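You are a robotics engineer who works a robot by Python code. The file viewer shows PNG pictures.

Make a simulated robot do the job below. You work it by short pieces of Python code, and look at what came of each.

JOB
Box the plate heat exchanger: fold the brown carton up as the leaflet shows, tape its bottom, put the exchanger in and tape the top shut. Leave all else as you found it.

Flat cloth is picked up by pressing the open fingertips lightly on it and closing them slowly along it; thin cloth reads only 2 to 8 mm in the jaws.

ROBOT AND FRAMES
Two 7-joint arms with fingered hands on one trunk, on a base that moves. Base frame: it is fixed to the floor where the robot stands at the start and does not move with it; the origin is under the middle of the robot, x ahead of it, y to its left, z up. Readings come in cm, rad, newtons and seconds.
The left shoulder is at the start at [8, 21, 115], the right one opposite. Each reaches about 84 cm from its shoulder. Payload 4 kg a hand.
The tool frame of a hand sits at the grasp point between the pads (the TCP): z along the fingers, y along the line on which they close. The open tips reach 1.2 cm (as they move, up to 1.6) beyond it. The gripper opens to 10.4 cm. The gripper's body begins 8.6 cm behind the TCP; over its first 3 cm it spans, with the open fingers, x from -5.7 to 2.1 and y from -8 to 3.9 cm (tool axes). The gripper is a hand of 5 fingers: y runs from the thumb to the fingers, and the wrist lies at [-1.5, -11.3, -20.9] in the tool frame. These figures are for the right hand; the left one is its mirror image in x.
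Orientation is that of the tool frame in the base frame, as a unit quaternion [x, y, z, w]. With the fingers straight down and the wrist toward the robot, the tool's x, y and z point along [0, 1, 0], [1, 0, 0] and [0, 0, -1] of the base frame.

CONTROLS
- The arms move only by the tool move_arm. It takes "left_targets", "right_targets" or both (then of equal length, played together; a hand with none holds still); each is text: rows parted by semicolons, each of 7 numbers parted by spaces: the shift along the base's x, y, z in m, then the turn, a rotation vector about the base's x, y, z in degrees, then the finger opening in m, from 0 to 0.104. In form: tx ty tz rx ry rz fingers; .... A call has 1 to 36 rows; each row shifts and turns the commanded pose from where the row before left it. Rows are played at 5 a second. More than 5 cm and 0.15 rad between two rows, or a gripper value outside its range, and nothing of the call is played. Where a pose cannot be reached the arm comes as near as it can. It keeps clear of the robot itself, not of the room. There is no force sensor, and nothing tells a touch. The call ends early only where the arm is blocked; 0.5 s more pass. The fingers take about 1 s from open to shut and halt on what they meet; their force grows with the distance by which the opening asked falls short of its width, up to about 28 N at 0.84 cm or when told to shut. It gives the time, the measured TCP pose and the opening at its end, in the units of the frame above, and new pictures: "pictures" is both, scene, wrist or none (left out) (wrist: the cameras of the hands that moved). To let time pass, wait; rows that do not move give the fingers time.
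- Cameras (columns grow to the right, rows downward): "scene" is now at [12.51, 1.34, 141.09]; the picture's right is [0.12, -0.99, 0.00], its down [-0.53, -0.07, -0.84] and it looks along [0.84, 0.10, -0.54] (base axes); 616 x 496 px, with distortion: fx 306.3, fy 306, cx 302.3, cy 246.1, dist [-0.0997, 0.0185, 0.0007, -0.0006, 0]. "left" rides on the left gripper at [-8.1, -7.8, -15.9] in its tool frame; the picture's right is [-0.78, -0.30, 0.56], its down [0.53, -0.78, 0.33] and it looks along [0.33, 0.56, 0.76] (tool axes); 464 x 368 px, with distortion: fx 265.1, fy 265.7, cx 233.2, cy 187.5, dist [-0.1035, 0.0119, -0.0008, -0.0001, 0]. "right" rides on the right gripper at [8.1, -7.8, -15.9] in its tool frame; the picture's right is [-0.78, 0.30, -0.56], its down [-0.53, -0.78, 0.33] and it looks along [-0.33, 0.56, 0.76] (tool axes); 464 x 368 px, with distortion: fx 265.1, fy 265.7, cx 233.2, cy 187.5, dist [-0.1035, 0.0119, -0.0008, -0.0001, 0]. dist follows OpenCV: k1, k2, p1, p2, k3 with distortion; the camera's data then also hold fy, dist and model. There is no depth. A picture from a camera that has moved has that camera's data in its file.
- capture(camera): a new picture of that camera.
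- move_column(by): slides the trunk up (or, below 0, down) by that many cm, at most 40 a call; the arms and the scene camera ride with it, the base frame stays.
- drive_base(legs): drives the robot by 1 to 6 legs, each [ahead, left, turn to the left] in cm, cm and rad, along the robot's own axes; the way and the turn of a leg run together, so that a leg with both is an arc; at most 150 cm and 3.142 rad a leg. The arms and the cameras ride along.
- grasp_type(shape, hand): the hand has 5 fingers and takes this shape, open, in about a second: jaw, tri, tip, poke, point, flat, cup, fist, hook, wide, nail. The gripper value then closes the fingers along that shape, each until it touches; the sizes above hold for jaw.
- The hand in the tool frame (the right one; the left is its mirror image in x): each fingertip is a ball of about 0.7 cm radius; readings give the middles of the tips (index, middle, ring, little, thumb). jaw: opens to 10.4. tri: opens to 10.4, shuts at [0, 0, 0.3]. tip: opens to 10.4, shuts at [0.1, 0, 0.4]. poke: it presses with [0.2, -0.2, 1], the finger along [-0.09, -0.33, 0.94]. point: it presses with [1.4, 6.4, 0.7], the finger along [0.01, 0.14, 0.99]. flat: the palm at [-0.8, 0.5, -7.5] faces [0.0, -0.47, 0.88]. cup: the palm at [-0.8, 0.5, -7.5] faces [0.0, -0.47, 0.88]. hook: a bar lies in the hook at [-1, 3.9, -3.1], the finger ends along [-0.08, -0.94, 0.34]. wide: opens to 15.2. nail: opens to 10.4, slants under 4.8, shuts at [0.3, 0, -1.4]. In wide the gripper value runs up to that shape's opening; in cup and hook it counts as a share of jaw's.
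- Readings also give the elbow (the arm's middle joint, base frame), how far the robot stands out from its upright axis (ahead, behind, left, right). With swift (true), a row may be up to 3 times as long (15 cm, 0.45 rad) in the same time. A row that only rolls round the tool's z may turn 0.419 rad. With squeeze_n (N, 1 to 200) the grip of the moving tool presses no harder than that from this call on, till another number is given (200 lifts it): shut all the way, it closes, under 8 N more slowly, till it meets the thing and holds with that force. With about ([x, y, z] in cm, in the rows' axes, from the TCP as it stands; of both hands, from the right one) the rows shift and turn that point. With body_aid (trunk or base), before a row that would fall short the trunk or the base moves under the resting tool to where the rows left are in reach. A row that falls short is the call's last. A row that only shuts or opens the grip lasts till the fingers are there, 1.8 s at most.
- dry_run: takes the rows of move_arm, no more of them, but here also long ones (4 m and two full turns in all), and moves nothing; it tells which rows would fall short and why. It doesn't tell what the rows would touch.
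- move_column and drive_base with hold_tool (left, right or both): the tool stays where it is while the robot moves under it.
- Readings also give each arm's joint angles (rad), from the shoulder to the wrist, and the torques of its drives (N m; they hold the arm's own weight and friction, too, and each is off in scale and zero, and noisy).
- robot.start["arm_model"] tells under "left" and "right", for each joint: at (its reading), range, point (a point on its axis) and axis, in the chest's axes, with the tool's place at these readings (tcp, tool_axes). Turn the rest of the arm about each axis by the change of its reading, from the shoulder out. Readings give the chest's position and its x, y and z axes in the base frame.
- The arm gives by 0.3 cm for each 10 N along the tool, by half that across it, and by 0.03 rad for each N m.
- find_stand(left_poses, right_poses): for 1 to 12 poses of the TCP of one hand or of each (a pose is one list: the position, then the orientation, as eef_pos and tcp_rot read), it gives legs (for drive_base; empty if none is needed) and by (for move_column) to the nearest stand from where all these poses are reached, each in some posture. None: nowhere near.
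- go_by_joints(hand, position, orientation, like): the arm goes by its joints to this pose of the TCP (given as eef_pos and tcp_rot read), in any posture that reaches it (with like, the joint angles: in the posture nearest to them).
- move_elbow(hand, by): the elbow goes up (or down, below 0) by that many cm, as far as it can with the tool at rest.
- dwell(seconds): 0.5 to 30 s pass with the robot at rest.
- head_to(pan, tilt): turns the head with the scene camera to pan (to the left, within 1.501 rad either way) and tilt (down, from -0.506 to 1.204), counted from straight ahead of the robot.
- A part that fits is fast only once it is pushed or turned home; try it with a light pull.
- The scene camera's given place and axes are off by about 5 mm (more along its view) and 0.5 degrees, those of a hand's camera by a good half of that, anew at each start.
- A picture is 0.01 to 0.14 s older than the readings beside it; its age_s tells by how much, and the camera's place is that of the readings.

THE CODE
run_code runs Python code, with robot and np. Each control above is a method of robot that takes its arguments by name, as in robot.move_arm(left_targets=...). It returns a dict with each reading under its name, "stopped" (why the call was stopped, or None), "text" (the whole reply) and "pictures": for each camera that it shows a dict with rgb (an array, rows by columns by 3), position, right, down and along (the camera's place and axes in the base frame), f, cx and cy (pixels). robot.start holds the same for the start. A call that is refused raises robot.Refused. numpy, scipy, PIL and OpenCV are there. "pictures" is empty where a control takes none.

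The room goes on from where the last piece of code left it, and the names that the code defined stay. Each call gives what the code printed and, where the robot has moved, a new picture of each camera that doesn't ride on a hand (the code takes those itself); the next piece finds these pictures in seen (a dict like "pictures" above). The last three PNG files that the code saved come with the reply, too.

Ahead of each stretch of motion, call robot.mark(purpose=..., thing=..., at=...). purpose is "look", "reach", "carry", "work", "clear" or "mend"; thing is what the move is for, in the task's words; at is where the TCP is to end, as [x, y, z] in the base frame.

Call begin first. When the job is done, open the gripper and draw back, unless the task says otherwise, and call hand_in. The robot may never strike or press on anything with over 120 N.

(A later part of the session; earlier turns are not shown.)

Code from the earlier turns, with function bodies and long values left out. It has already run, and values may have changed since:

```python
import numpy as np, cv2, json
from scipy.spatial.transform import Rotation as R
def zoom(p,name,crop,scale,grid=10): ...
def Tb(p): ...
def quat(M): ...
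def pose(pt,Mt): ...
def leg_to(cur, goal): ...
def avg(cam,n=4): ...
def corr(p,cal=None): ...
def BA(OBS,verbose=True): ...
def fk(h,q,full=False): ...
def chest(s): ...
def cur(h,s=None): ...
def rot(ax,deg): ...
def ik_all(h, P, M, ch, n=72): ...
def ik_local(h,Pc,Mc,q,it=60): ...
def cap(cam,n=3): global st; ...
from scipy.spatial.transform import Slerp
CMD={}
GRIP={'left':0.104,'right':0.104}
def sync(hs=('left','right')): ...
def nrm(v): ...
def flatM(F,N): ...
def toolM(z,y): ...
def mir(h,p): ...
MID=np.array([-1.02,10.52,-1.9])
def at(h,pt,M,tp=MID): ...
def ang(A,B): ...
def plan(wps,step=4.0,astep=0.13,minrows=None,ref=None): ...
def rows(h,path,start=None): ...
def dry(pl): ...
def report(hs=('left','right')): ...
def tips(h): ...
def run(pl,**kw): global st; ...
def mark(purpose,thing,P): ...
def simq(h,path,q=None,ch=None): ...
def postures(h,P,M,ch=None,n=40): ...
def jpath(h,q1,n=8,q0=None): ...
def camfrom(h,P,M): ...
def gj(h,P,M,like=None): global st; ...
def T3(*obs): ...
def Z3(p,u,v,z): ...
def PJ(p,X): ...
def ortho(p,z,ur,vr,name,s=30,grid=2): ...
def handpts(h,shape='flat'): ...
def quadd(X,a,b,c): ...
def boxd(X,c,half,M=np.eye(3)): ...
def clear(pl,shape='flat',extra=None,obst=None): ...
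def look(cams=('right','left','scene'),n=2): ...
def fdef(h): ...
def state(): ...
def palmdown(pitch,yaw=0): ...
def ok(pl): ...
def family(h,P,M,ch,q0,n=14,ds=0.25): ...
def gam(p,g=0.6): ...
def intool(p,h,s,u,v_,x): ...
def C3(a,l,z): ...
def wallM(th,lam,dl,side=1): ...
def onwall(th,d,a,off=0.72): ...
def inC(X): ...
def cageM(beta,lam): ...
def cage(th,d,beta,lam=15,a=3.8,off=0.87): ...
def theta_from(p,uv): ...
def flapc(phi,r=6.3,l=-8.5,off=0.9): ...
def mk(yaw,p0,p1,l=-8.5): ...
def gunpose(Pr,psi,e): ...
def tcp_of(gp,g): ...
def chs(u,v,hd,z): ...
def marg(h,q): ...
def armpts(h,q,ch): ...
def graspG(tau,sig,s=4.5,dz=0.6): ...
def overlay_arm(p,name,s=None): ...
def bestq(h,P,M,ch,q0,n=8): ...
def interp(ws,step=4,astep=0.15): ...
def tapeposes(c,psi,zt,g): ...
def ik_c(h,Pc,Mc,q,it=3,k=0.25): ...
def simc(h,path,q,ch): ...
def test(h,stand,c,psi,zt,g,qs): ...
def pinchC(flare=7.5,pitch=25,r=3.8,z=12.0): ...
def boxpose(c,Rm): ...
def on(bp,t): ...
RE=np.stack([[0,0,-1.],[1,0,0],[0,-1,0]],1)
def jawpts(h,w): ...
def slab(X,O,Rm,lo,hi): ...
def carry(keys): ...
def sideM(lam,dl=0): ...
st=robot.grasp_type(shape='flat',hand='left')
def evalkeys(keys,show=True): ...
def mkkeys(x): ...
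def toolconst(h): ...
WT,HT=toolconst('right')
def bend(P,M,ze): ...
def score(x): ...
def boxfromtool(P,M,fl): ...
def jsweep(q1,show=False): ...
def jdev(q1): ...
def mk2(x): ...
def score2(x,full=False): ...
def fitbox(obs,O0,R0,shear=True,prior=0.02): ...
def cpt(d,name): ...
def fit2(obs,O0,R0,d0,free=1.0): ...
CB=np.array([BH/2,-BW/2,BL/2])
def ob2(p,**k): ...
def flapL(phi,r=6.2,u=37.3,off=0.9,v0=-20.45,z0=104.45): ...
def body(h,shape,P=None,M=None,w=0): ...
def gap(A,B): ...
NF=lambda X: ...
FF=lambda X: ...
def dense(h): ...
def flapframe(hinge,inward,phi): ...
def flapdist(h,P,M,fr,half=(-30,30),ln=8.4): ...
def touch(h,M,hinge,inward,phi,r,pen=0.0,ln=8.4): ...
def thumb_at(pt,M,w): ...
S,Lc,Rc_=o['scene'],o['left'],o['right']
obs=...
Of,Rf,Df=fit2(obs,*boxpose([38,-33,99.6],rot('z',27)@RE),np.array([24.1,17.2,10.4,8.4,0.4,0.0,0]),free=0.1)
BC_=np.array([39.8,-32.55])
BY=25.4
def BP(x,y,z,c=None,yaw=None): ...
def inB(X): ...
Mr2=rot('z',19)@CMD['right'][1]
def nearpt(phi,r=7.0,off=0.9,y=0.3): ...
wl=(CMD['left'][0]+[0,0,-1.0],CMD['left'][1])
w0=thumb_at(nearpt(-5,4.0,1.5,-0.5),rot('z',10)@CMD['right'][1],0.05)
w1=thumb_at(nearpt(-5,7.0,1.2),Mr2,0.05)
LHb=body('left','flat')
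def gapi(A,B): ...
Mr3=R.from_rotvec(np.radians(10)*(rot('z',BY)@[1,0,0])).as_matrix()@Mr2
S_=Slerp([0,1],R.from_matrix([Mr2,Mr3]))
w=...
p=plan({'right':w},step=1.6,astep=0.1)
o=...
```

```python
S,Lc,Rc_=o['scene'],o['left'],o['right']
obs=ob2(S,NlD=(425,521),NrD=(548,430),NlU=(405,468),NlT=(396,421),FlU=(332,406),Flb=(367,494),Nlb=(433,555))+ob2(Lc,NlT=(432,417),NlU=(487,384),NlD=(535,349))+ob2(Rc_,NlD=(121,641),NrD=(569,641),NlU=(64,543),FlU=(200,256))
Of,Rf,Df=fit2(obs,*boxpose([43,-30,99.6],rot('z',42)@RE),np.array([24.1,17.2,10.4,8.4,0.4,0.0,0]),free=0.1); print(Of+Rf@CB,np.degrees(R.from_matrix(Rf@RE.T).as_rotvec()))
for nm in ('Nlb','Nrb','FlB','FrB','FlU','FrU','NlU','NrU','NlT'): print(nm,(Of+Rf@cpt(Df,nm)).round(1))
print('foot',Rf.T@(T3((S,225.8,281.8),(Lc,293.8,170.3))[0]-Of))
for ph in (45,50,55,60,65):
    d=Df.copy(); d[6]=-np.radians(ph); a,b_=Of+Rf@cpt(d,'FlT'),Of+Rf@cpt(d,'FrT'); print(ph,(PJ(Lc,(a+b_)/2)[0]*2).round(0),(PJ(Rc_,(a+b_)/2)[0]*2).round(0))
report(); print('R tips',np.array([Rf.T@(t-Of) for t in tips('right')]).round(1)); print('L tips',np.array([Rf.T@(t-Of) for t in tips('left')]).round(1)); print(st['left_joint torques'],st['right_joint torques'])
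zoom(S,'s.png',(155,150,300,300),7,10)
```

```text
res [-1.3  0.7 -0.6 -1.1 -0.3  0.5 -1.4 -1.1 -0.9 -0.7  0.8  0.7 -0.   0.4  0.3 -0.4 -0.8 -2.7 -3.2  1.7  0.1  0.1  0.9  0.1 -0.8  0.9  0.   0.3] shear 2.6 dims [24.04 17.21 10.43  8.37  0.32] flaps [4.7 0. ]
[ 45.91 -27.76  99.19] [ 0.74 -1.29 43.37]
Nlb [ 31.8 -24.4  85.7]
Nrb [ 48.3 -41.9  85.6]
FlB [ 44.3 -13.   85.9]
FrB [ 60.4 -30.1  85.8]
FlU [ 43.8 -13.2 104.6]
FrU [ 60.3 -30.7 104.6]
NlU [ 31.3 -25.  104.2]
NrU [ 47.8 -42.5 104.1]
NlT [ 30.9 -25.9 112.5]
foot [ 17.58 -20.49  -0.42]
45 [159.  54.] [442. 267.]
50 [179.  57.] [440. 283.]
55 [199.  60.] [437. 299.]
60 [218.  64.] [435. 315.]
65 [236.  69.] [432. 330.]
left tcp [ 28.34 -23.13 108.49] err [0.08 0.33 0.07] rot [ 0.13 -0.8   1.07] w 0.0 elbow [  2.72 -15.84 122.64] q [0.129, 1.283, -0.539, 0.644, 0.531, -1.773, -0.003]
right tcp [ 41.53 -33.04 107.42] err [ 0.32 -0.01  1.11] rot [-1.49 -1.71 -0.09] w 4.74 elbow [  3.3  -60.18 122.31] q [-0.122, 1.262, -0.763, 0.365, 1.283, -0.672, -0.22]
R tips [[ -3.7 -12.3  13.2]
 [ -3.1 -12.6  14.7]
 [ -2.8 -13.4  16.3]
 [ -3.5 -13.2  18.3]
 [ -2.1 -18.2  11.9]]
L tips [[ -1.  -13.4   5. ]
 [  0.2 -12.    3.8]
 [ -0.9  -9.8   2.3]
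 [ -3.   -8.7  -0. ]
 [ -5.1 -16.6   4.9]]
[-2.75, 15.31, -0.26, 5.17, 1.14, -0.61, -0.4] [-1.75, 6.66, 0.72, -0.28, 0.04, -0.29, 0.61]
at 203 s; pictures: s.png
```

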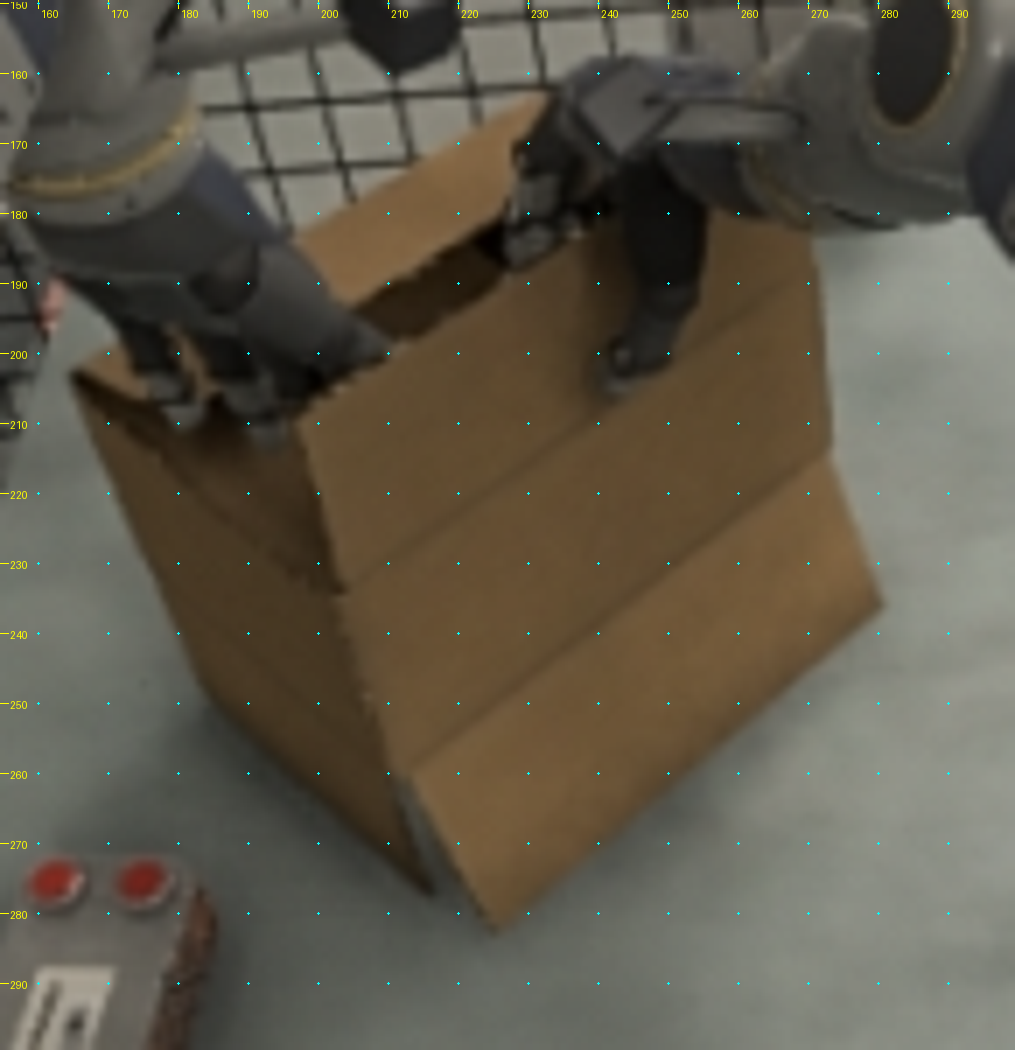

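```python
Pq=Of+Rf@[-5.3,-17.5,12.0]; Mq=rot('z',5)@CMD['right'][1]; print(Pq,Rf.T@Mq)
Pl,Ml=CMD['left']
wl=[(Pl+[-0.3,0.6,4],Ml),(Pl+[-2.0,5,11],rot('v',-5)@Ml)]
wr=[(CMD['right'][0]+[-0.4,-0.4,2.6],CMD['right'][1],0.055),(Pq,Mq,0.04)]
p=plan({'left':wl,'right':wr},step=[2.0,3.0])
if ok(p):
    mark('mend','brown carton',Pq); run(p); run({'right':[(Pq,Mq,0.0)]}); o=look(('right','left','scene')); print(st['right_fingertips'])
```

```text
[ 39.22 -34.02 109.47] [[-0.41 -0.22  0.89]
 [ 0.16  0.94  0.3 ]
 [-0.9   0.26 -0.35]]
dry [6, 6] every row is in reach
left fingertips at the last pose, as now bent (base frame): [[90.7, 28.8, 116.8], [90.6, 31.0, 115.8], [90.0, 33.3, 116.8], [88.4, 35.2, 119.0], [88.9, 25.8, 120.7]]
right fingertips at the last pose, as now bent (base frame): [[100.0, 21.0, 110.2], [101.4, 20.3, 109.5], [102.5, 18.9, 109.1], [104.5, 18.4, 109.8], [96.5, 16.0, 108.4]]
left tcp [ 26.2  -18.3  119.16] err [-0.06  0.17 -0.26] rot [-0.16  0.22 -0.04] w 0.0 elbow [  2.71 -12.13 125.1 ] q [0.258, 1.375, -0.478, 0.885, 0.56, -2.014, -0.042]
right tcp [ 39.2  -33.92 109.4 ] err [-0.02  0.1  -0.07] rot [ 0.33 -0.17 -0.27] w 3.04 elbow [  3.1  -63.1  121.37] q [-0.017, 1.227, -0.801, 0.55, 1.333, -0.787, -0.204]
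right tcp [ 39.05 -33.97 109.5 ] err [-0.17  0.05  0.03] rot [-0.03 -0.02 -0.3 ] w 0.02 elbow [  2.76 -63.52 121.24] q [-0.012, 1.227, -0.812, 0.567, 1.318, -0.794, -0.18]
[[0.58, 0.92, 0.41], [-0.89, 0.66, 0.36], [-2.72, 0.41, 0.02], [-4.25, 0.57, -1.18], [0.11, -0.34, 0.21]]
at 207 s; pictures: scene, r.png, l.png, s.png
```

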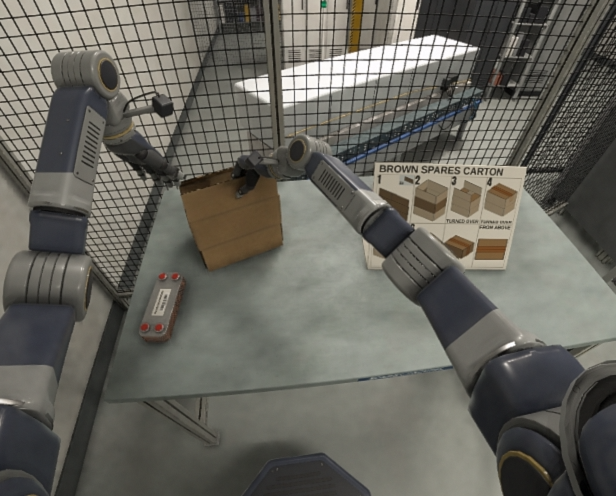

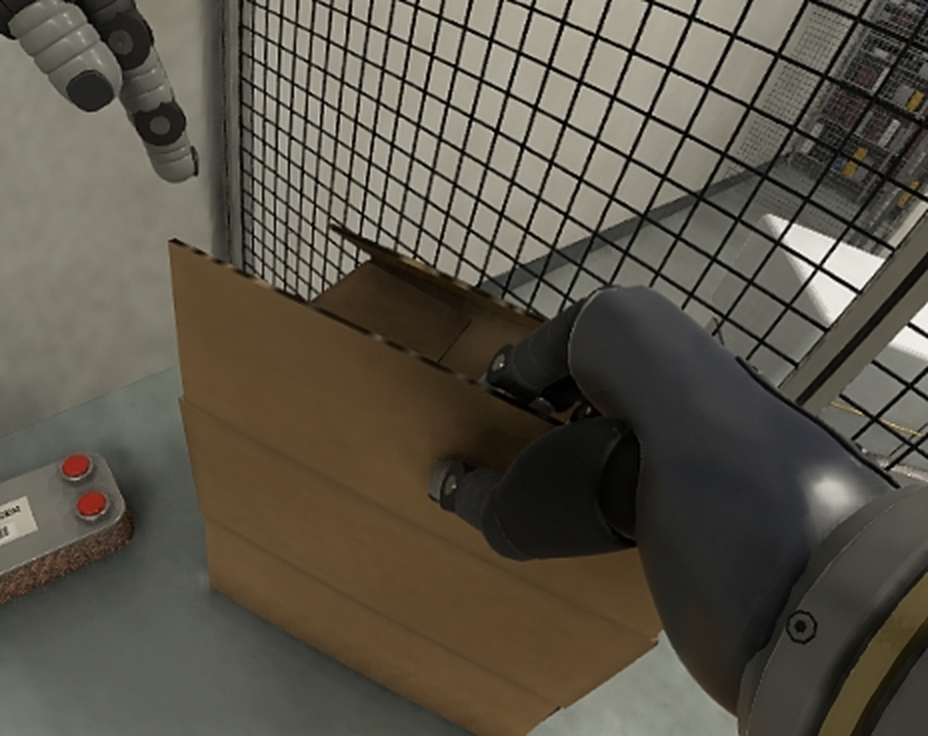

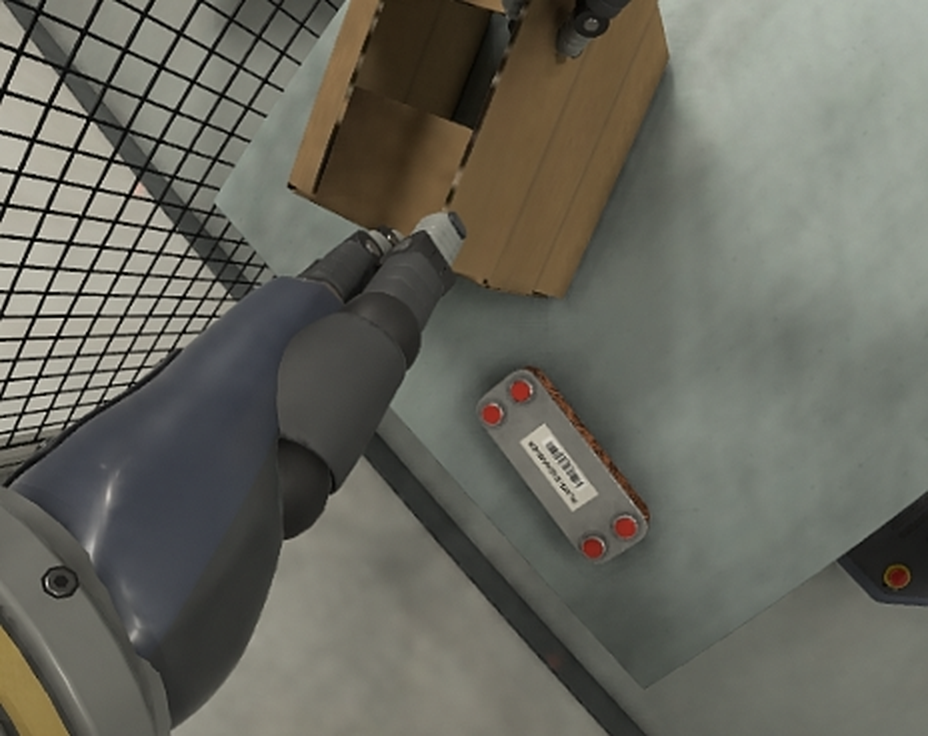

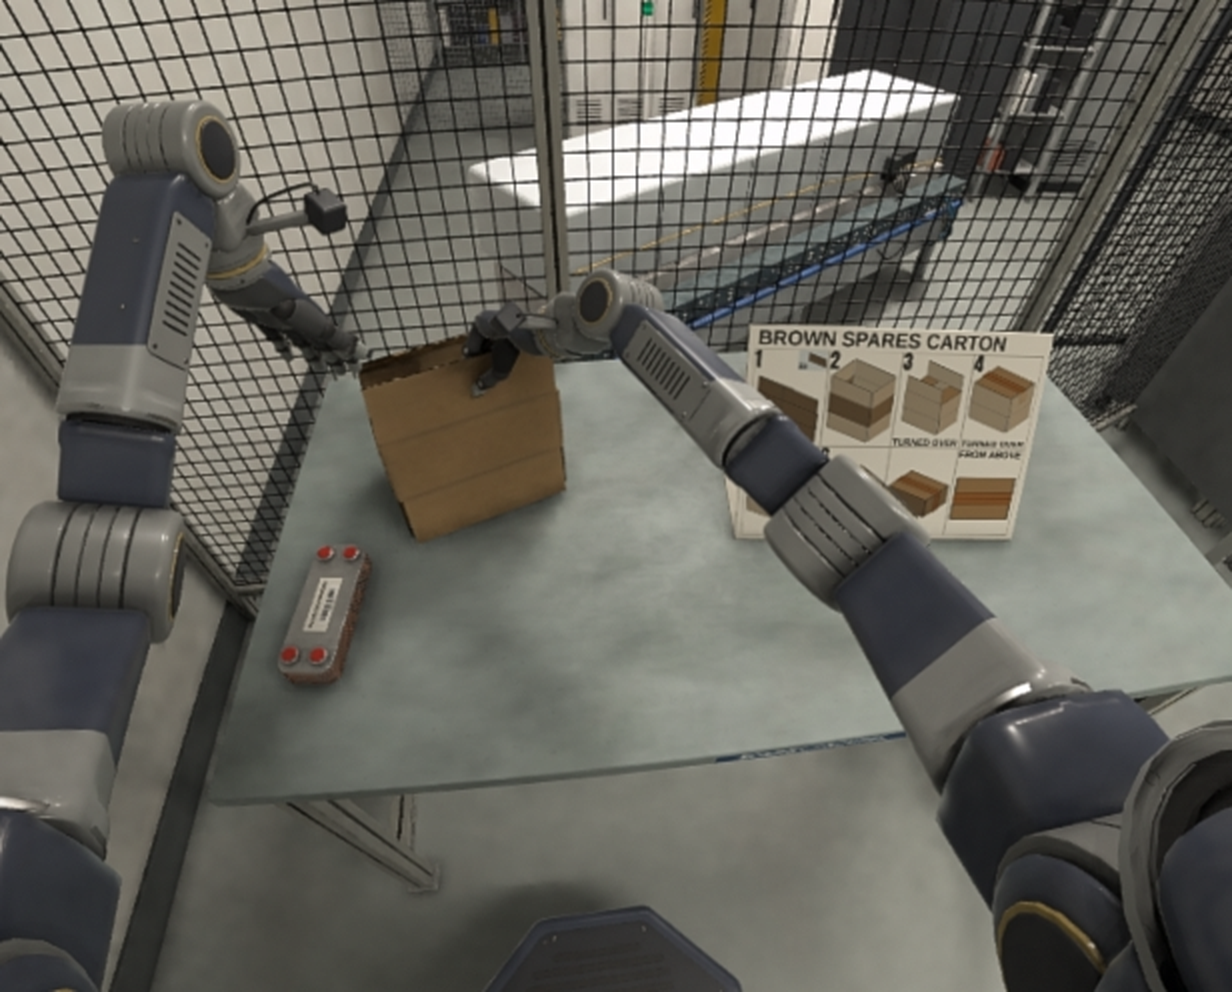

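```python
S,Lc,Rc_=o['scene'],o['left'],o['right']
obs=ob2(S,NlD=(403,503),NrD=(562,451),NlU=(380,446),NrU=(557,391),NlT=(361,390))+ob2(Lc,FlU=(289,186),FlT=(318,192),NlU=(484,287),NlD=(537,293))+ob2(Rc_,NlT=(171,241),NlU=(179,400),NlD=(202,514),NrU=(658,644),NrD=(563,710),FlT=(332,227),FlU=(370,262))
Of,Rf,Df=fit2(obs,*boxpose([47,-31,99.6],rot('z',20)@RE),np.array([24.1,17.2,10.4,8.4,0.4,0.0,-0.8]),free=0.1); print(Of+Rf@CB,np.degrees(R.from_matrix(Rf@RE.T).as_rotvec()))
for nm in ('Nlb','Nrb','FlB','FrB'): print(nm,(Of+Rf@cpt(Df,nm)).round(1))
print('tcp',Rf.T@(cur('right')[0]-Of),Rf.T@cur('right')[1])
```

```text
res [-1.9 -0.   0.1 -1.8 -1.1  0.1  0.3 -0.5  0.2 -0.4  1.2 -0.4 -2.4  2.4  1.4 -0.2 -2.8  1.8  0.3  1.2  0.8 -0.6 -1.1  1.1  0.2  0.   0.1  0.3 -0.6  0.3  2.5
 -1.1] shear 3.2 dims [24.01 17.18 10.41  8.5   0.46] flaps [ -0.7 -52. ]
[ 46.72 -30.43  99.49] [ 0.14  1.67 19.57]
Nlb [ 34.6 -21.8  86.4]
Nrb [ 42.7 -44.4  86.2]
FlB [ 50.5 -16.6  85.6]
FrB [ 58.3 -38.4  85.5]
tcp [ -4.57 -17.3   12.77] [[-0.4  -0.27  0.88]
 [-0.23  0.95  0.18]
 [-0.89 -0.13 -0.45]]
at 207 s; pictures: none, as the robot has not moved
```

```python
cn=Of+Rf@CB; Rz=rot('z',-19.6); BC_=np.array([35.0,-33.0]); BY=0
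Pn=np.r_[BC_,cn[2]]+Rz@(CMD['right'][0]-cn); Mn=Rz@CMD['right'][1]
p=plan({'right':[((CMD['right'][0]+Pn)/2+[0,0,0.4],rot('z',-10)@CMD['right'][1]),(Pn,Mn)]},step=1.8,astep=0.08)
if ok(p):
    mark('mend','brown carton',Pn); run(p); o=look(('right','left','scene'))
```

```text
dry [8] every row is in reach
right fingertips at the last pose, as now bent (base frame): [[87.4, 15.2, 109.7], [87.9, 13.9, 109.0], [88.6, 12.3, 108.6], [89.6, 10.7, 109.0], [86.6, 14.1, 109.4]]
right tcp [ 26.57 -33.83 109.68] err [-0.16  0.04  0.21] rot [ 0.25 -0.18 -0.11] w 0.02 elbow [ -3.2  -69.42 113.3 ] q [0.232, 0.894, -1.044, 1.489, 0.429, -0.995, 0.942]
at 210 s; pictures: scene, r.png, l.png, s.png
```

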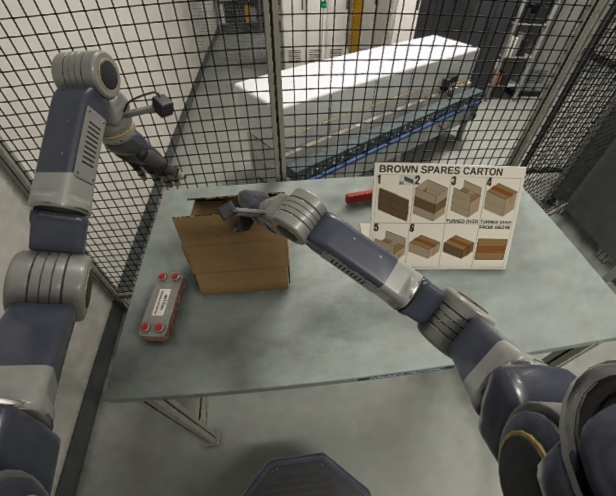

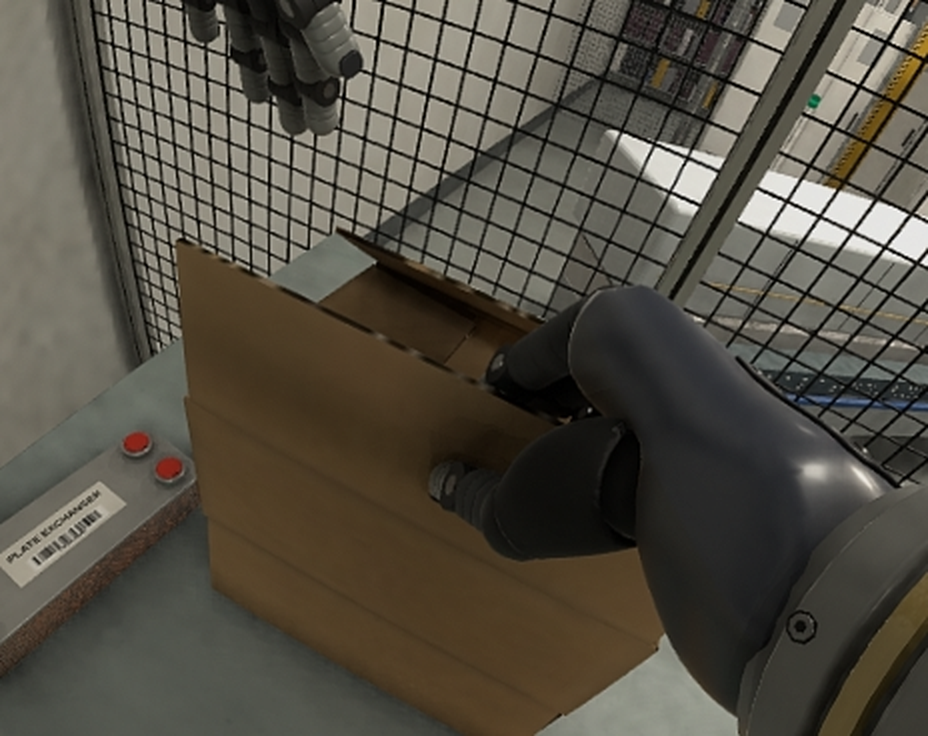

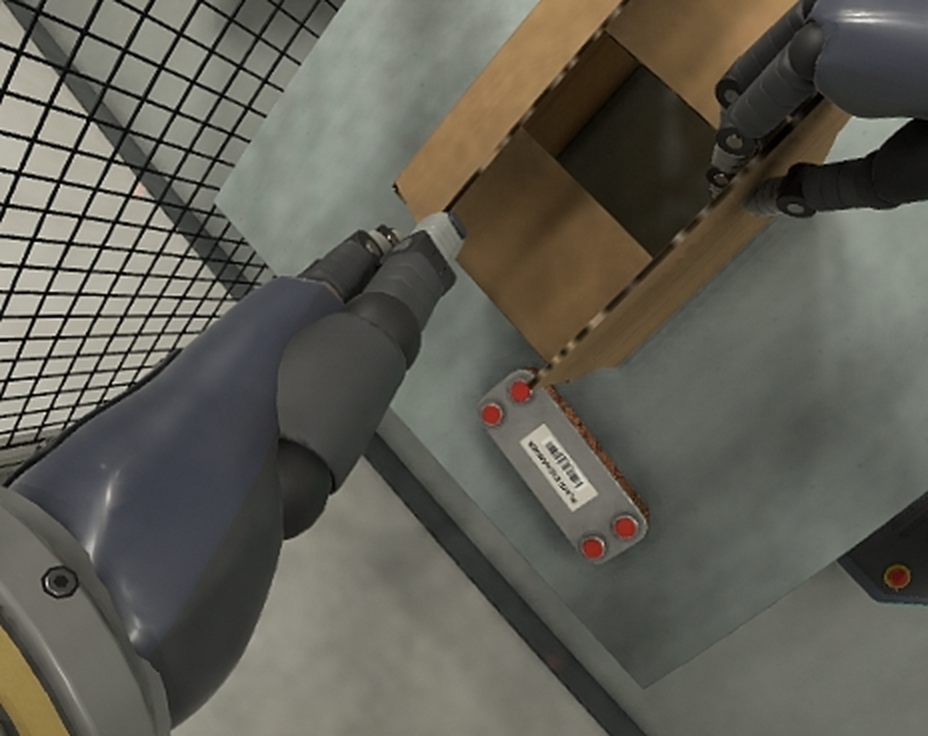

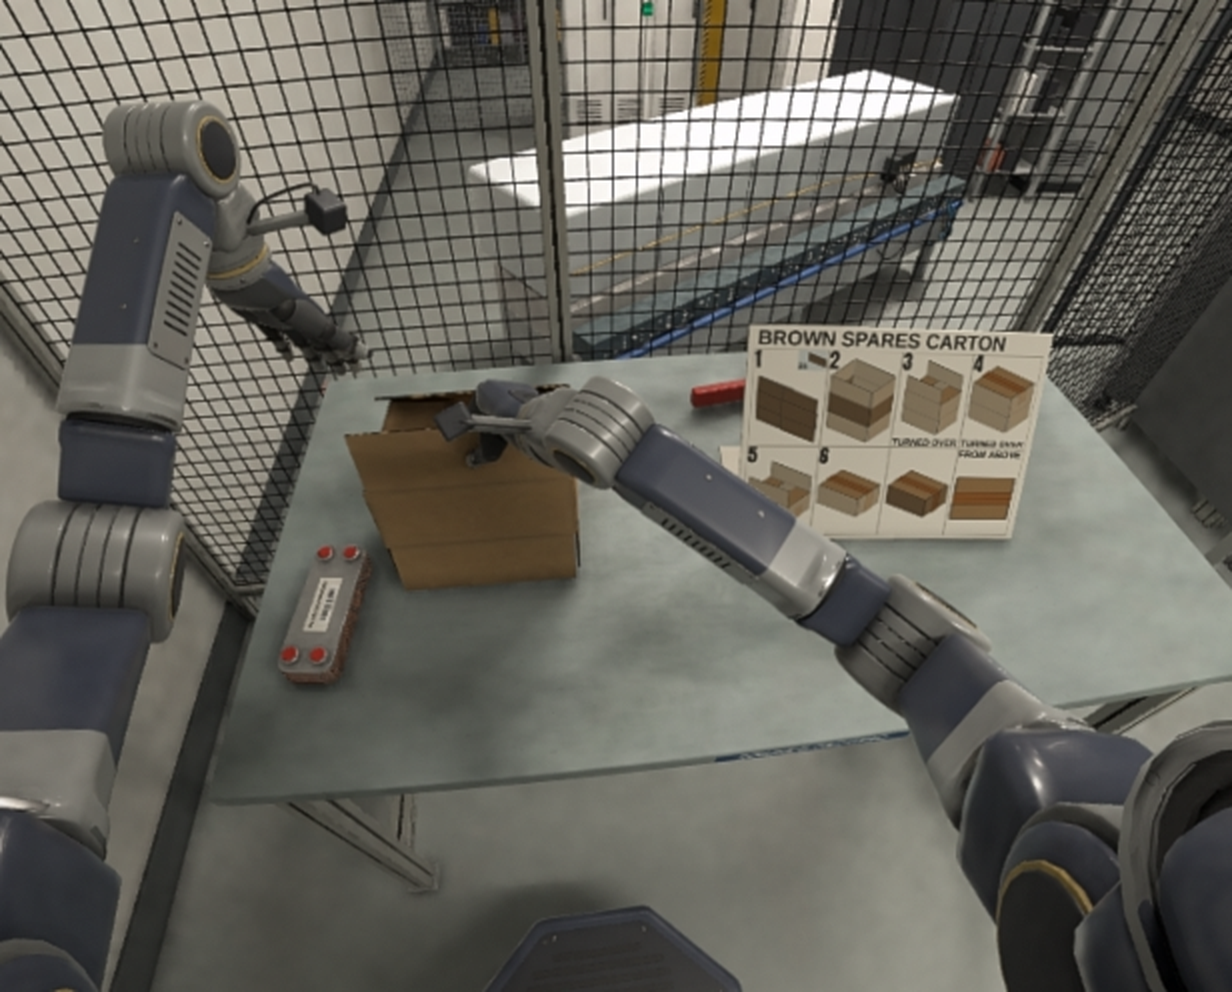

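```python
S,Lc,Rc_=o['scene'],o['left'],o['right']
obs=ob2(S,NlD=(390,552),NrD=(578,535),NlU=(363,496),NlT=(346,435),FlT=(375,398))+ob2(Lc,FlU=(393,187),NlT=(531,386),NlU=(566,382))+ob2(Rc_,NlT=(178,241),NlU=(184,399),NlD=(203,513),NrU=(658,647),NrD=(565,714),FlT=(338,230),FlU=(376,263))
Of,Rf,Df=fit2(obs,*boxpose([35,-33,99.6],RE),np.array([24.1,17.2,10.4,8.4,0.4,0.0,-0.9]),free=0.1); print(Of+Rf@CB,np.degrees(R.from_matrix(Rf@RE.T).as_rotvec()))
BC_=(Of+Rf@CB)[:2]; BY=float(np.degrees(R.from_matrix(Rf@RE.T).as_rotvec())[2]); ZR=104.7
EX=rot('z',BY)@[1,0,0]
# backstop: left finger pads on the far rim corner
Mb=palmdown(47,BY-8); rimf=lambda X:slab(X,BP(0,0,0),rot('z',BY),[-8.6,-12,90],[8.6,12,ZR+0.1])
Fd=Mb@[0,0.882,0.471]; Nd=Mb@[0,-0.471,0.882]; Sd=dense('left')
for o_ in np.arange(3,0,-0.03):
    Pb,_=at('left',BP(8.6,0.5,ZR)+Fd*3.0-Nd*o_,Mb)
    if (rimf(Pb+Sd[:,:3]@Mb.T)-Sd[:,3]).min()<0.1: break
print('backstop tip',Pb+Mb@mir('left',MID),'far flap gap',flapdist('left',Pb,Mb,flapframe(BP(8.45,0,ZR),-EX,52)))
HN=BP(-8.45,0,ZR)
K=[(-3,10.3,-35),(15,10.2,-32),(32,9.6,-26),(50,8.3,-18),(66,7.2,-8),(80,6.8,2),(92,6.6,9)]
wp=[touch('right',palmdown(pt,BY+10),HN,EX,ph,r) for ph,r,pt in K]
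LHb=body('left','flat',Pb,Mb); frF=flapframe(BP(8.45,0,ZR),-EX,52)
for P,M in wp: print((P+M@MID).round(1),(P+M@WT).round(1),gapi(body('right','flat',P,M),LHb),'far %.1f'%flapdist('right',P,M,frF),'box %.1f'%(rimf(body('right','flat',P,M)[:,:3])-body('right','flat',P,M)[:,3]).min())
Pr,Mr=CMD['right']; S_=Slerp([0,1],R.from_matrix([Mr,wp[0][1]]))
p1=plan({'right':[(Pr+[0,0,0.3],Mr,0.03),(Pr+[-0.8,-1.5,6.5],S_(0.05).as_matrix(),0.04),(Pr+[-9,-2,6.5],S_(0.3).as_matrix(),0.07)]},step=[0.3,3,3])
sv=CMD['right']; CMD['right']=p1['right'][-1][:2]
p2=plan({'right':[(wp[0][0]+[-5,0,1.5],S_(0.8).as_matrix()),(wp[0][0]-EX*1.2,wp[0][1])],'left':[(Pb+[0.5,1,7],Mb),(Pb,Mb)]},step=[3.5,1.8]); CMD['right']=sv
for x in simq('right',p1['right']+p2['right']+interp(wp,2,0.1))[::3]: print(x[0].round(2),round(x[1],2),x[2].round(0))
frN=flapframe(HN,EX,-2)
print([(round(gap(body('right','flat',*a[:2]),body('left','flat',*b_[:2])),1),round(flapdist('right',*a[:2],frN),1)) for a,b_ in zip(p2['right'],p2['left'])])
ok({'right':p1['right']+p2['right'],'left':[(*CMD['left'],GRIP['left'])]*len(p1['right'])+p2['left']})
```

```text
res [-2.7 -1.6 -1.7 -0.4 -0.7 -1.8 -0.9 -0.2 -1.2 -0.   0.4  0.5 -0.1  1.2 -0.3  1.5  2.9  1.4  1.2 -0.2  0.   1.4  0.8  0.2 -0.4 -0.1 -0.4 -0.2  1.8 -0. ] shear 3.2 dims [24.09 17.23 10.39  8.46  0.42] flaps [ -2.  -51.7]
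[ 35.05 -33.21  99.55] [ 0.93  1.89 -0.44]
backstop tip [ 46.33 -33.17 103.12] far flap gap 0.11453466592227446
[ 26.  -33.1 115. ] [ -0.4 -38.1 104.1] (5.4, 5, 34, 40, 40) far 11.3 box 7.5
[ 29.2 -33.2 114.6] [  2.3 -38.2 105.1] (3.1, 5, 34, 40, 40) far 8.3 box 6.1
[ 31.4 -33.2 113. ] [  3.6 -38.3 106.5] (3.1, 5, 34, 40, 40) far 5.6 box 4.6
[ 32.4 -33.2 110.7] [  4.  -38.5 108.1] (3.4, 5, 24, 40, 40) far 3.8 box 3.2
[ 32.8 -33.2 108.4] [  4.4 -38.5 110.9] (4.7, 10, 23, 40, 40) far 3.5 box 2.2
[ 33.1 -33.2 106.7] [  5.6 -38.3 114.2] (5.6, 10, 23, 40, 40) far 4.0 box 1.2
[ 33.2 -33.2 105.3] [  6.8 -38.1 116.2] (6.4, 10, 22, 40, 40) far 4.9 box -0.2
[ 0.22  0.91 -1.04  1.46  0.44 -0.99  0.93] 0.01 [ -3. -69. 114.]
[ 0.25  0.99 -1.    1.58  0.47 -1.13  0.95] 0.0 [ -1. -70. 116.]
[ 0.31  0.78 -1.2   1.96 -0.01 -1.27  1.11] 0.01 [ -6. -71. 111.]
[ 0.31  0.55 -1.42  1.82 -0.61 -1.08  1.31] 0.0 [-11. -69. 107.]
[ 0.27  0.46 -1.52  1.61 -1.1  -1.06  1.59] 0.0 [-13. -68. 106.]
[ 0.18  0.5  -1.5   1.41 -1.27 -1.11  1.78] 0.0 [-11. -67. 107.]
[ 0.09  0.61 -1.41  1.27 -1.2  -1.04  1.83] 0.0 [ -8. -66. 108.]
[ 0.09  0.63 -1.34  1.29 -0.96 -0.97  1.65] 0.0 [ -8. -66. 108.]
[ 0.09  0.65 -1.27  1.37 -0.59 -1.    1.35] 0.0 [ -7. -66. 109.]
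[ 0.05  0.73 -1.19  1.4  -0.22 -1.12  1.12] 0.0 [ -5. -65. 110.]
[(10.2, np.float64(5.7)), (10.3, np.float64(4.6)), (10.9, np.float64(3.8)), (11.6, np.float64(3.2)), (12.4, np.float64(3.2)), (12.2, np.float64(3.5)), (11.4, np.float64(3.4)), (10.0, np.float64(2.9)), (8.4, np.float64(2.2)), (6.4, np.float64(1.5))]
dry [17, 17] every row is in reach
left fingertips at the last pose, as now bent (base frame): [[104.9, 19.6, 103.9], [105.1, 22.0, 103.1], [103.9, 24.0, 103.8], [101.8, 25.8, 105.7], [102.5, 16.1, 107.3]]
right fingertips at the last pose, as now bent (base frame): [[82.1, 14.4, 105.6], [82.7, 12.8, 105.3], [83.2, 11.2, 105.1], [83.1, 9.4, 105.9], [81.7, 13.5, 104.5]]
at 210 s; pictures: scene
```

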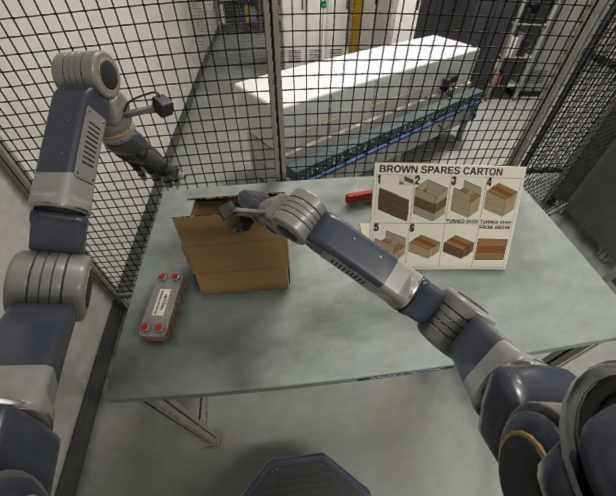

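```python
mark('clear','brown carton',p1['right'][-1][0]); run(p1)
mark('reach','brown carton long flap',wp[0][0])
st=robot.grasp_type(shape='flat',hand='right'); GRIP['right']=0.104
p2=plan({'right':[(wp[0][0]+[-5,0,1.5],S_(0.8).as_matrix()),(wp[0][0]-EX*1.2,wp[0][1])],'left':[(Pb+[0.5,1,7],Mb),(Pb,Mb)]},step=[3.5,1.8])
if ok(p2):
    run(p2); o=look(('right','left','scene')); print(fdef('left'),st['left_joint torques'],st['right_joint torques'])
```

```text
right tcp [ 17.41 -35.66 116.1 ] err [-0.32  0.21  0.13] rot [ 0.31 -0.03 -0.13] w 7.04 elbow [ -5.62 -70.52 110.73] q [0.309, 0.771, -1.196, 1.986, -0.021, -1.286, 1.114]
dry [10, 10] every row is in reach
left fingertips at the last pose, as now bent (base frame): [[104.9, 19.6, 103.9], [105.1, 22.0, 103.1], [103.9, 24.0, 103.8], [101.8, 25.8, 105.7], [102.5, 16.1, 107.3]]
right fingertips at the last pose, as now bent (base frame): [[83.2, 15.6, 113.9], [85.1, 14.2, 114.5], [85.4, 11.9, 114.0], [84.7, 8.8, 113.1], [77.9, 16.5, 111.7]]
right tcp [ 21.38 -32.42 104.85] err [-0.25  0.22  0.11] rot [ 0.27 -0.06  0.03] w 0.0 elbow [ -9.89 -66.98 107.23] q [0.152, 0.539, -1.511, 1.363, -1.3, -1.143, 1.827]
left tcp [ 35.67 -32.26 104.78] err [-0.06  0.36  0.05] rot [ 0.21 -0.29 -0.01] w 0.0 elbow [  3.19 -21.29 123.05] q [-0.068, 1.304, -0.525, 0.438, 0.463, -1.367, 0.129]
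[[-0.04, 0.02, -0.09], [0.07, 0.13, -0.12], [0.07, -0.1, -0.04], [0.11, -0.02, -0.31], [0.06, -0.07, 0.04]] [-0.19, 19.52, -0.15, 6.17, -0.01, 0.63, 0.04] [-0.47, 7.96, 3.54, 5.68, -1.18, -0.29, 0.1]
at 216 s; pictures: scene, r.png, l.png, s.png
```

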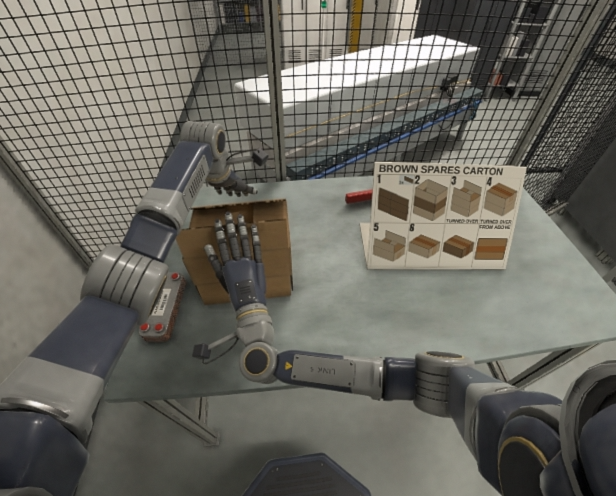

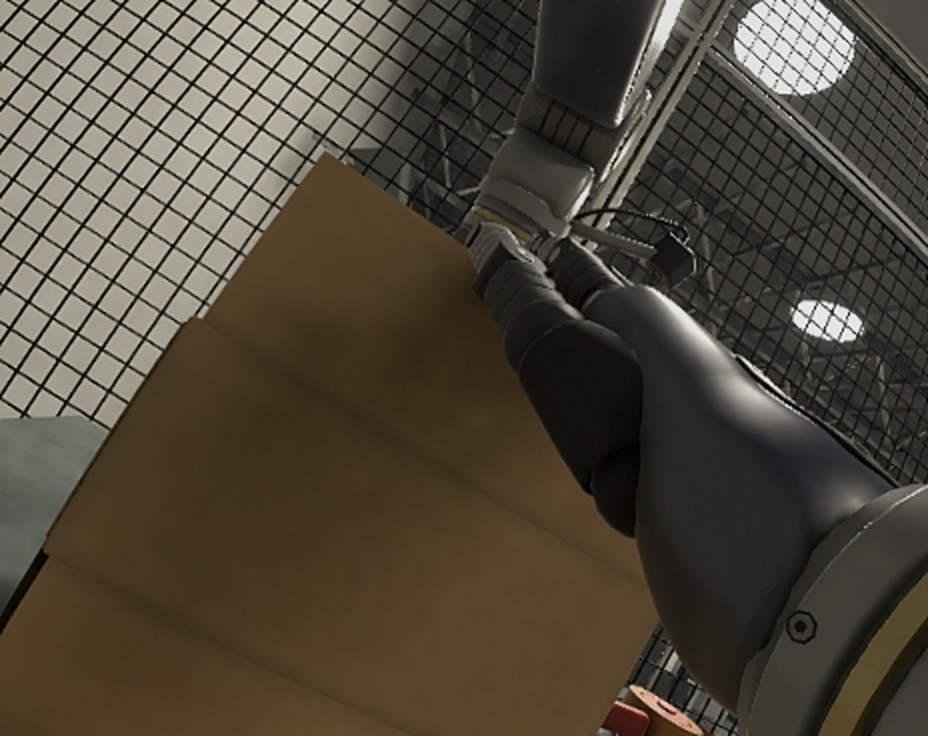

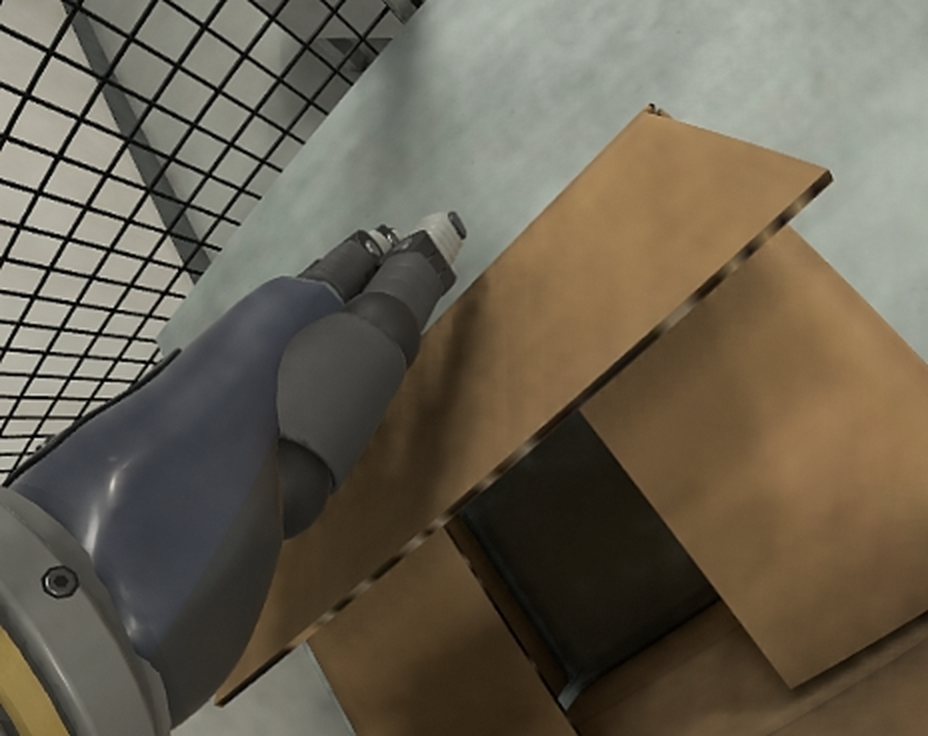

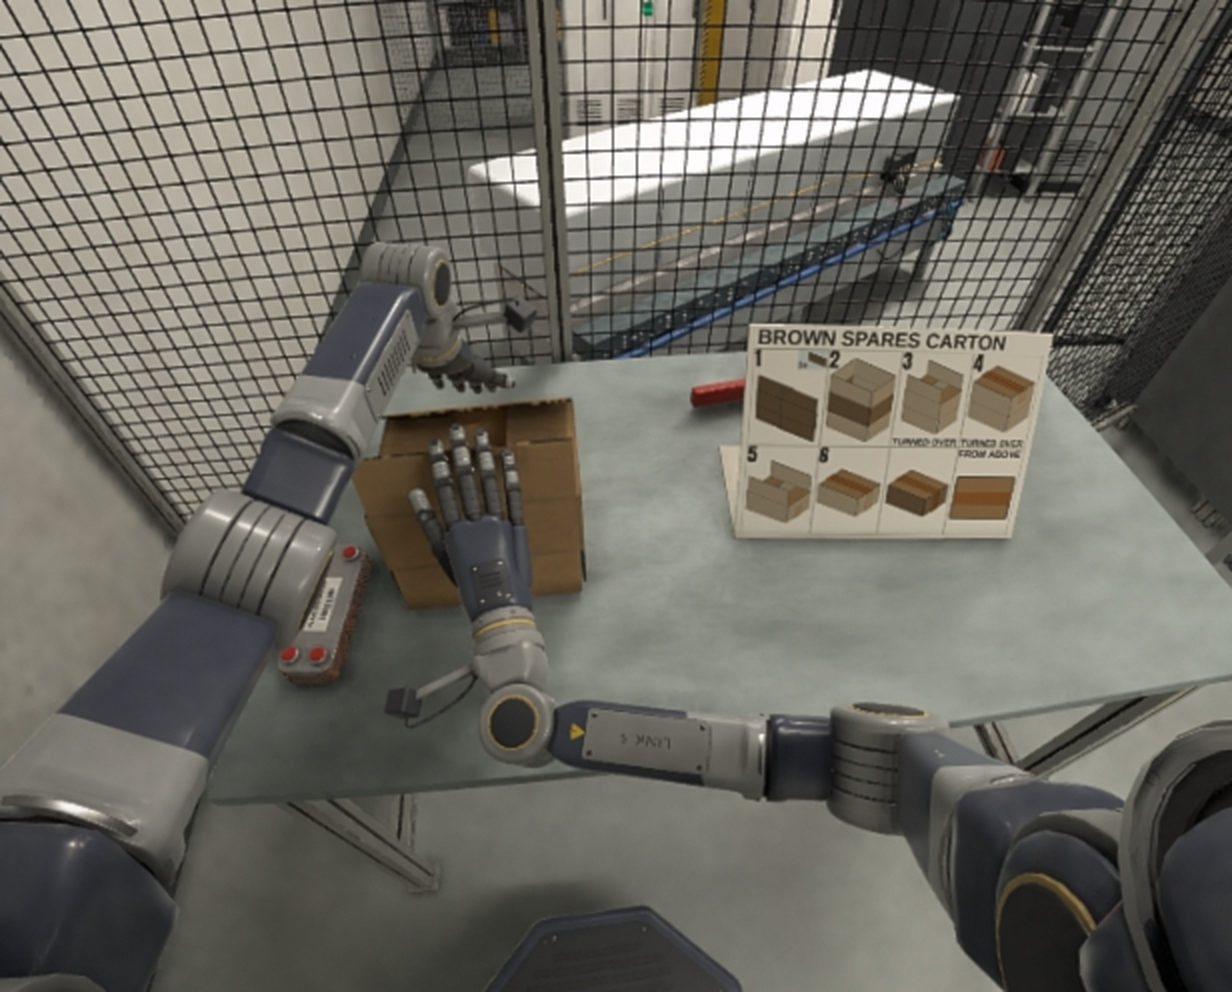

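```python
S,Lc,Rc_=o['scene'],o['left'],o['right']
obs=ob2(S,NlD=(393,570),NrD=(584,549),NlU=(366,514),NrU=(581,493),NlT=(354,461),FrT=(571,399),FlT=(386,417))+ob2(Lc,FrU=(652,103),FrT=(829,174),FlT=(218,702))+ob2(Rc_,NlT=(324,151),NlU=(188,319),NlD=(45,549))
Of,Rf,Df=fit2(obs,*boxpose([33,-33,99.6],RE),np.array([24.1,17.2,10.4,8.4,0.4,0.0,-0.9]),free=0.1); print(Of+Rf@CB,np.degrees(R.from_matrix(Rf@RE.T).as_rotvec()))
for nm in ('FlU','FrU','NlU','NrU','NlT','NrT'): print(nm,(Of+Rf@cpt(Df,nm)).round(1))
print(fdef('right'),tips('right').round(1))
zoom(Lc,'l.png',(200,150,464,368),4,20)
```

```text
res [-1.9 -0.9 -0.5 -0.3 -0.5  0.5 -0.2  0.5 -5.3  0.1  0.7  0.6 -7.9  0.6  1.6 -0.7 -1.   0.5 -0.6  0.1  0.4  0.2  4.5  0.   0.   2.1] shear 2.5 dims [24.14 17.2  10.3   8.42  0.21] flaps [ -0.5 -53.1]
[ 32.33 -33.59  99.39] [0.35 0.39 0.72]
FlU [ 40.8 -21.4 104.6]
FrU [ 41.1 -45.6 104.5]
NlU [ 23.6 -21.7 104.7]
NrU [ 23.9 -45.8 104.6]
NlT [ 23.7 -21.9 113.1]
NrT [ 24.  -45.6 113. ]
[[0.09, -0.01, -0.12], [-0.05, -0.03, -0.11], [0.06, -0.04, -0.07], [-0.07, -0.07, -0.15], [-0.15, -0.11, 0.03]] [[ 23.2 -30.9 114.6]
 [ 24.5 -33.  115.2]
 [ 24.1 -35.3 114.6]
 [ 22.4 -37.8 113. ]
 [ 19.1 -28.8 112. ]]
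at 216 s; pictures: l.png
```

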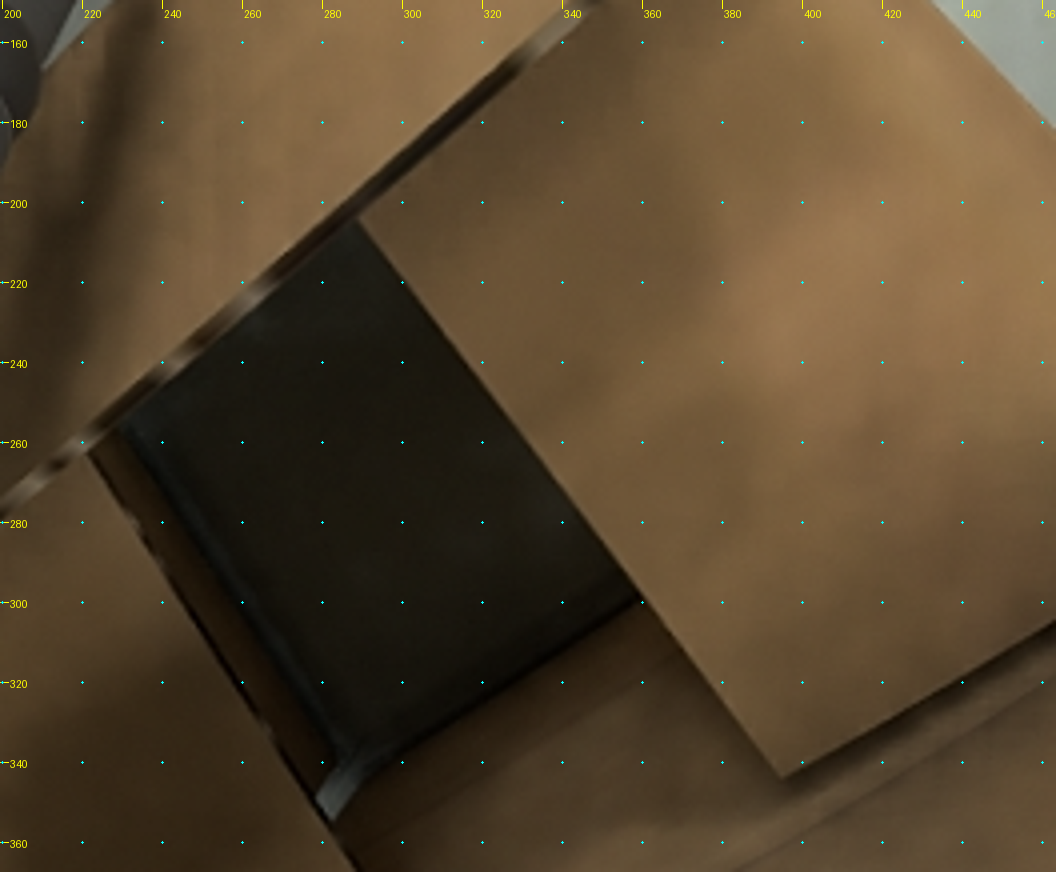

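```python
def touch(h,M,hinge,inward,phi,r,pen=0.0,ln=8.4):
    fr=flapframe(hinge,inward,phi)
    for o_ in np.arange(7,-5,-0.04):
        P,_=at(h,fr[0]+fr[1]@[r,0,o_],M)
        if flapdist(h,P,M,fr,ln=ln)<0.02: break
    return P-fr[1][:,2]*pen,M
old=BC_.copy(); BC_=np.array([32.35,-33.6]); BY=0.7; EX=rot('z',BY)@[1,0,0]
Pb2=Pb+np.r_[BC_-old,0]+[0.1,0,-0.1]; HN=BP(-8.45,0,ZR)
K=[(0,10.0,-35),(15,9.9,-32),(32,9.3,-26),(50,8.2,-18),(66,7.2,-8),(80,6.8,2),(92,6.6,9)]
wp=[touch('right',palmdown(pt,BY+10),HN,EX,ph,r) for ph,r,pt in K]
LHb=body('left','flat',Pb2,Mb); frF=flapframe(BP(8.45,0,ZR),-EX,52)
for P,M in wp: print((P+M@MID).round(1),gapi(body('right','flat',P,M),LHb),'far %.1f'%flapdist('right',P,M,frF))
p=plan({'left':[(Pb2,Mb)]+[(Pb2,Mb)]*3,'right':wp[:4]},step=1.3,astep=0.08)
if ok(p):
    mark('work','brown carton long flap',wp[-1][0]); run(p); o=look(('right','left','scene')); print(fdef('left'),fdef('right'),st['left_joint torques'],st['right_joint torques'])
```

```text
[ 24.5 -33.7 114.7] (4.6, 5, 34, 40, 40) far 10.0
[ 26.5 -33.7 114.2] (3.3, 5, 34, 40, 40) far 8.1
[ 28.3 -33.6 112.9] (3.3, 5, 34, 40, 40) far 5.9
[ 29.6 -33.6 110.6] (3.5, 5, 24, 40, 40) far 3.8
[ 30.1 -33.6 108.4] (4.7, 10, 23, 40, 40) far 3.5
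[ 30.4 -33.6 106.7] (5.6, 10, 23, 40, 40) far 4.0
[ 30.5 -33.6 105.3] (6.4, 10, 22, 40, 40) far 4.9
dry [9, 9] every row is in reach
left fingertips at the last pose, as now bent (base frame): [[102.6, 18.3, 103.8], [102.8, 20.7, 103.0], [101.6, 22.7, 103.7], [99.5, 24.5, 105.6], [100.2, 14.8, 107.2]]
right fingertips at the last pose, as now bent (base frame): [[87.4, 16.7, 110.7], [89.5, 15.3, 110.9], [89.9, 13.0, 110.6], [89.0, 9.8, 109.8], [82.2, 16.8, 109.2]]
left tcp [ 33.11 -32.68 104.58] err [-0.02  0.35 -0.05] rot [ 0.21 -0.29 -0.01] w 0.0 elbow [  2.22 -19.67 120.5 ] q [-0.009, 1.201, -0.579, 0.677, 0.476, -1.464, 0.208]
right tcp [ 23.42 -33.57 102.36] err [-0.18  0.16  0.61] rot [-0.14 -1.09  0.05] w 0.0 elbow [ -9.32 -67.63 107.19] q [0.192, 0.579, -1.419, 1.442, -0.895, -1.005, 1.532]
[[-0.04, 0.02, -0.09], [0.07, 0.13, -0.12], [0.07, -0.1, -0.04], [0.11, -0.02, -0.31], [0.13, 0.05, 0.01]] [[-0.01, 0.05, -0.48], [-0.1, 0.08, -0.2], [-0.03, 0.03, -0.33], [-0.08, 0.09, -0.41], [-0.15, -0.11, 0.03]] [0.13, 17.58, 0.24, 6.34, -0.13, 0.57, 0.12] [-0.97, 4.01, 1.85, 2.35, 0.86, -0.1, 0.06]
at 219 s; pictures: scene, r.png, l.png, s.png
```

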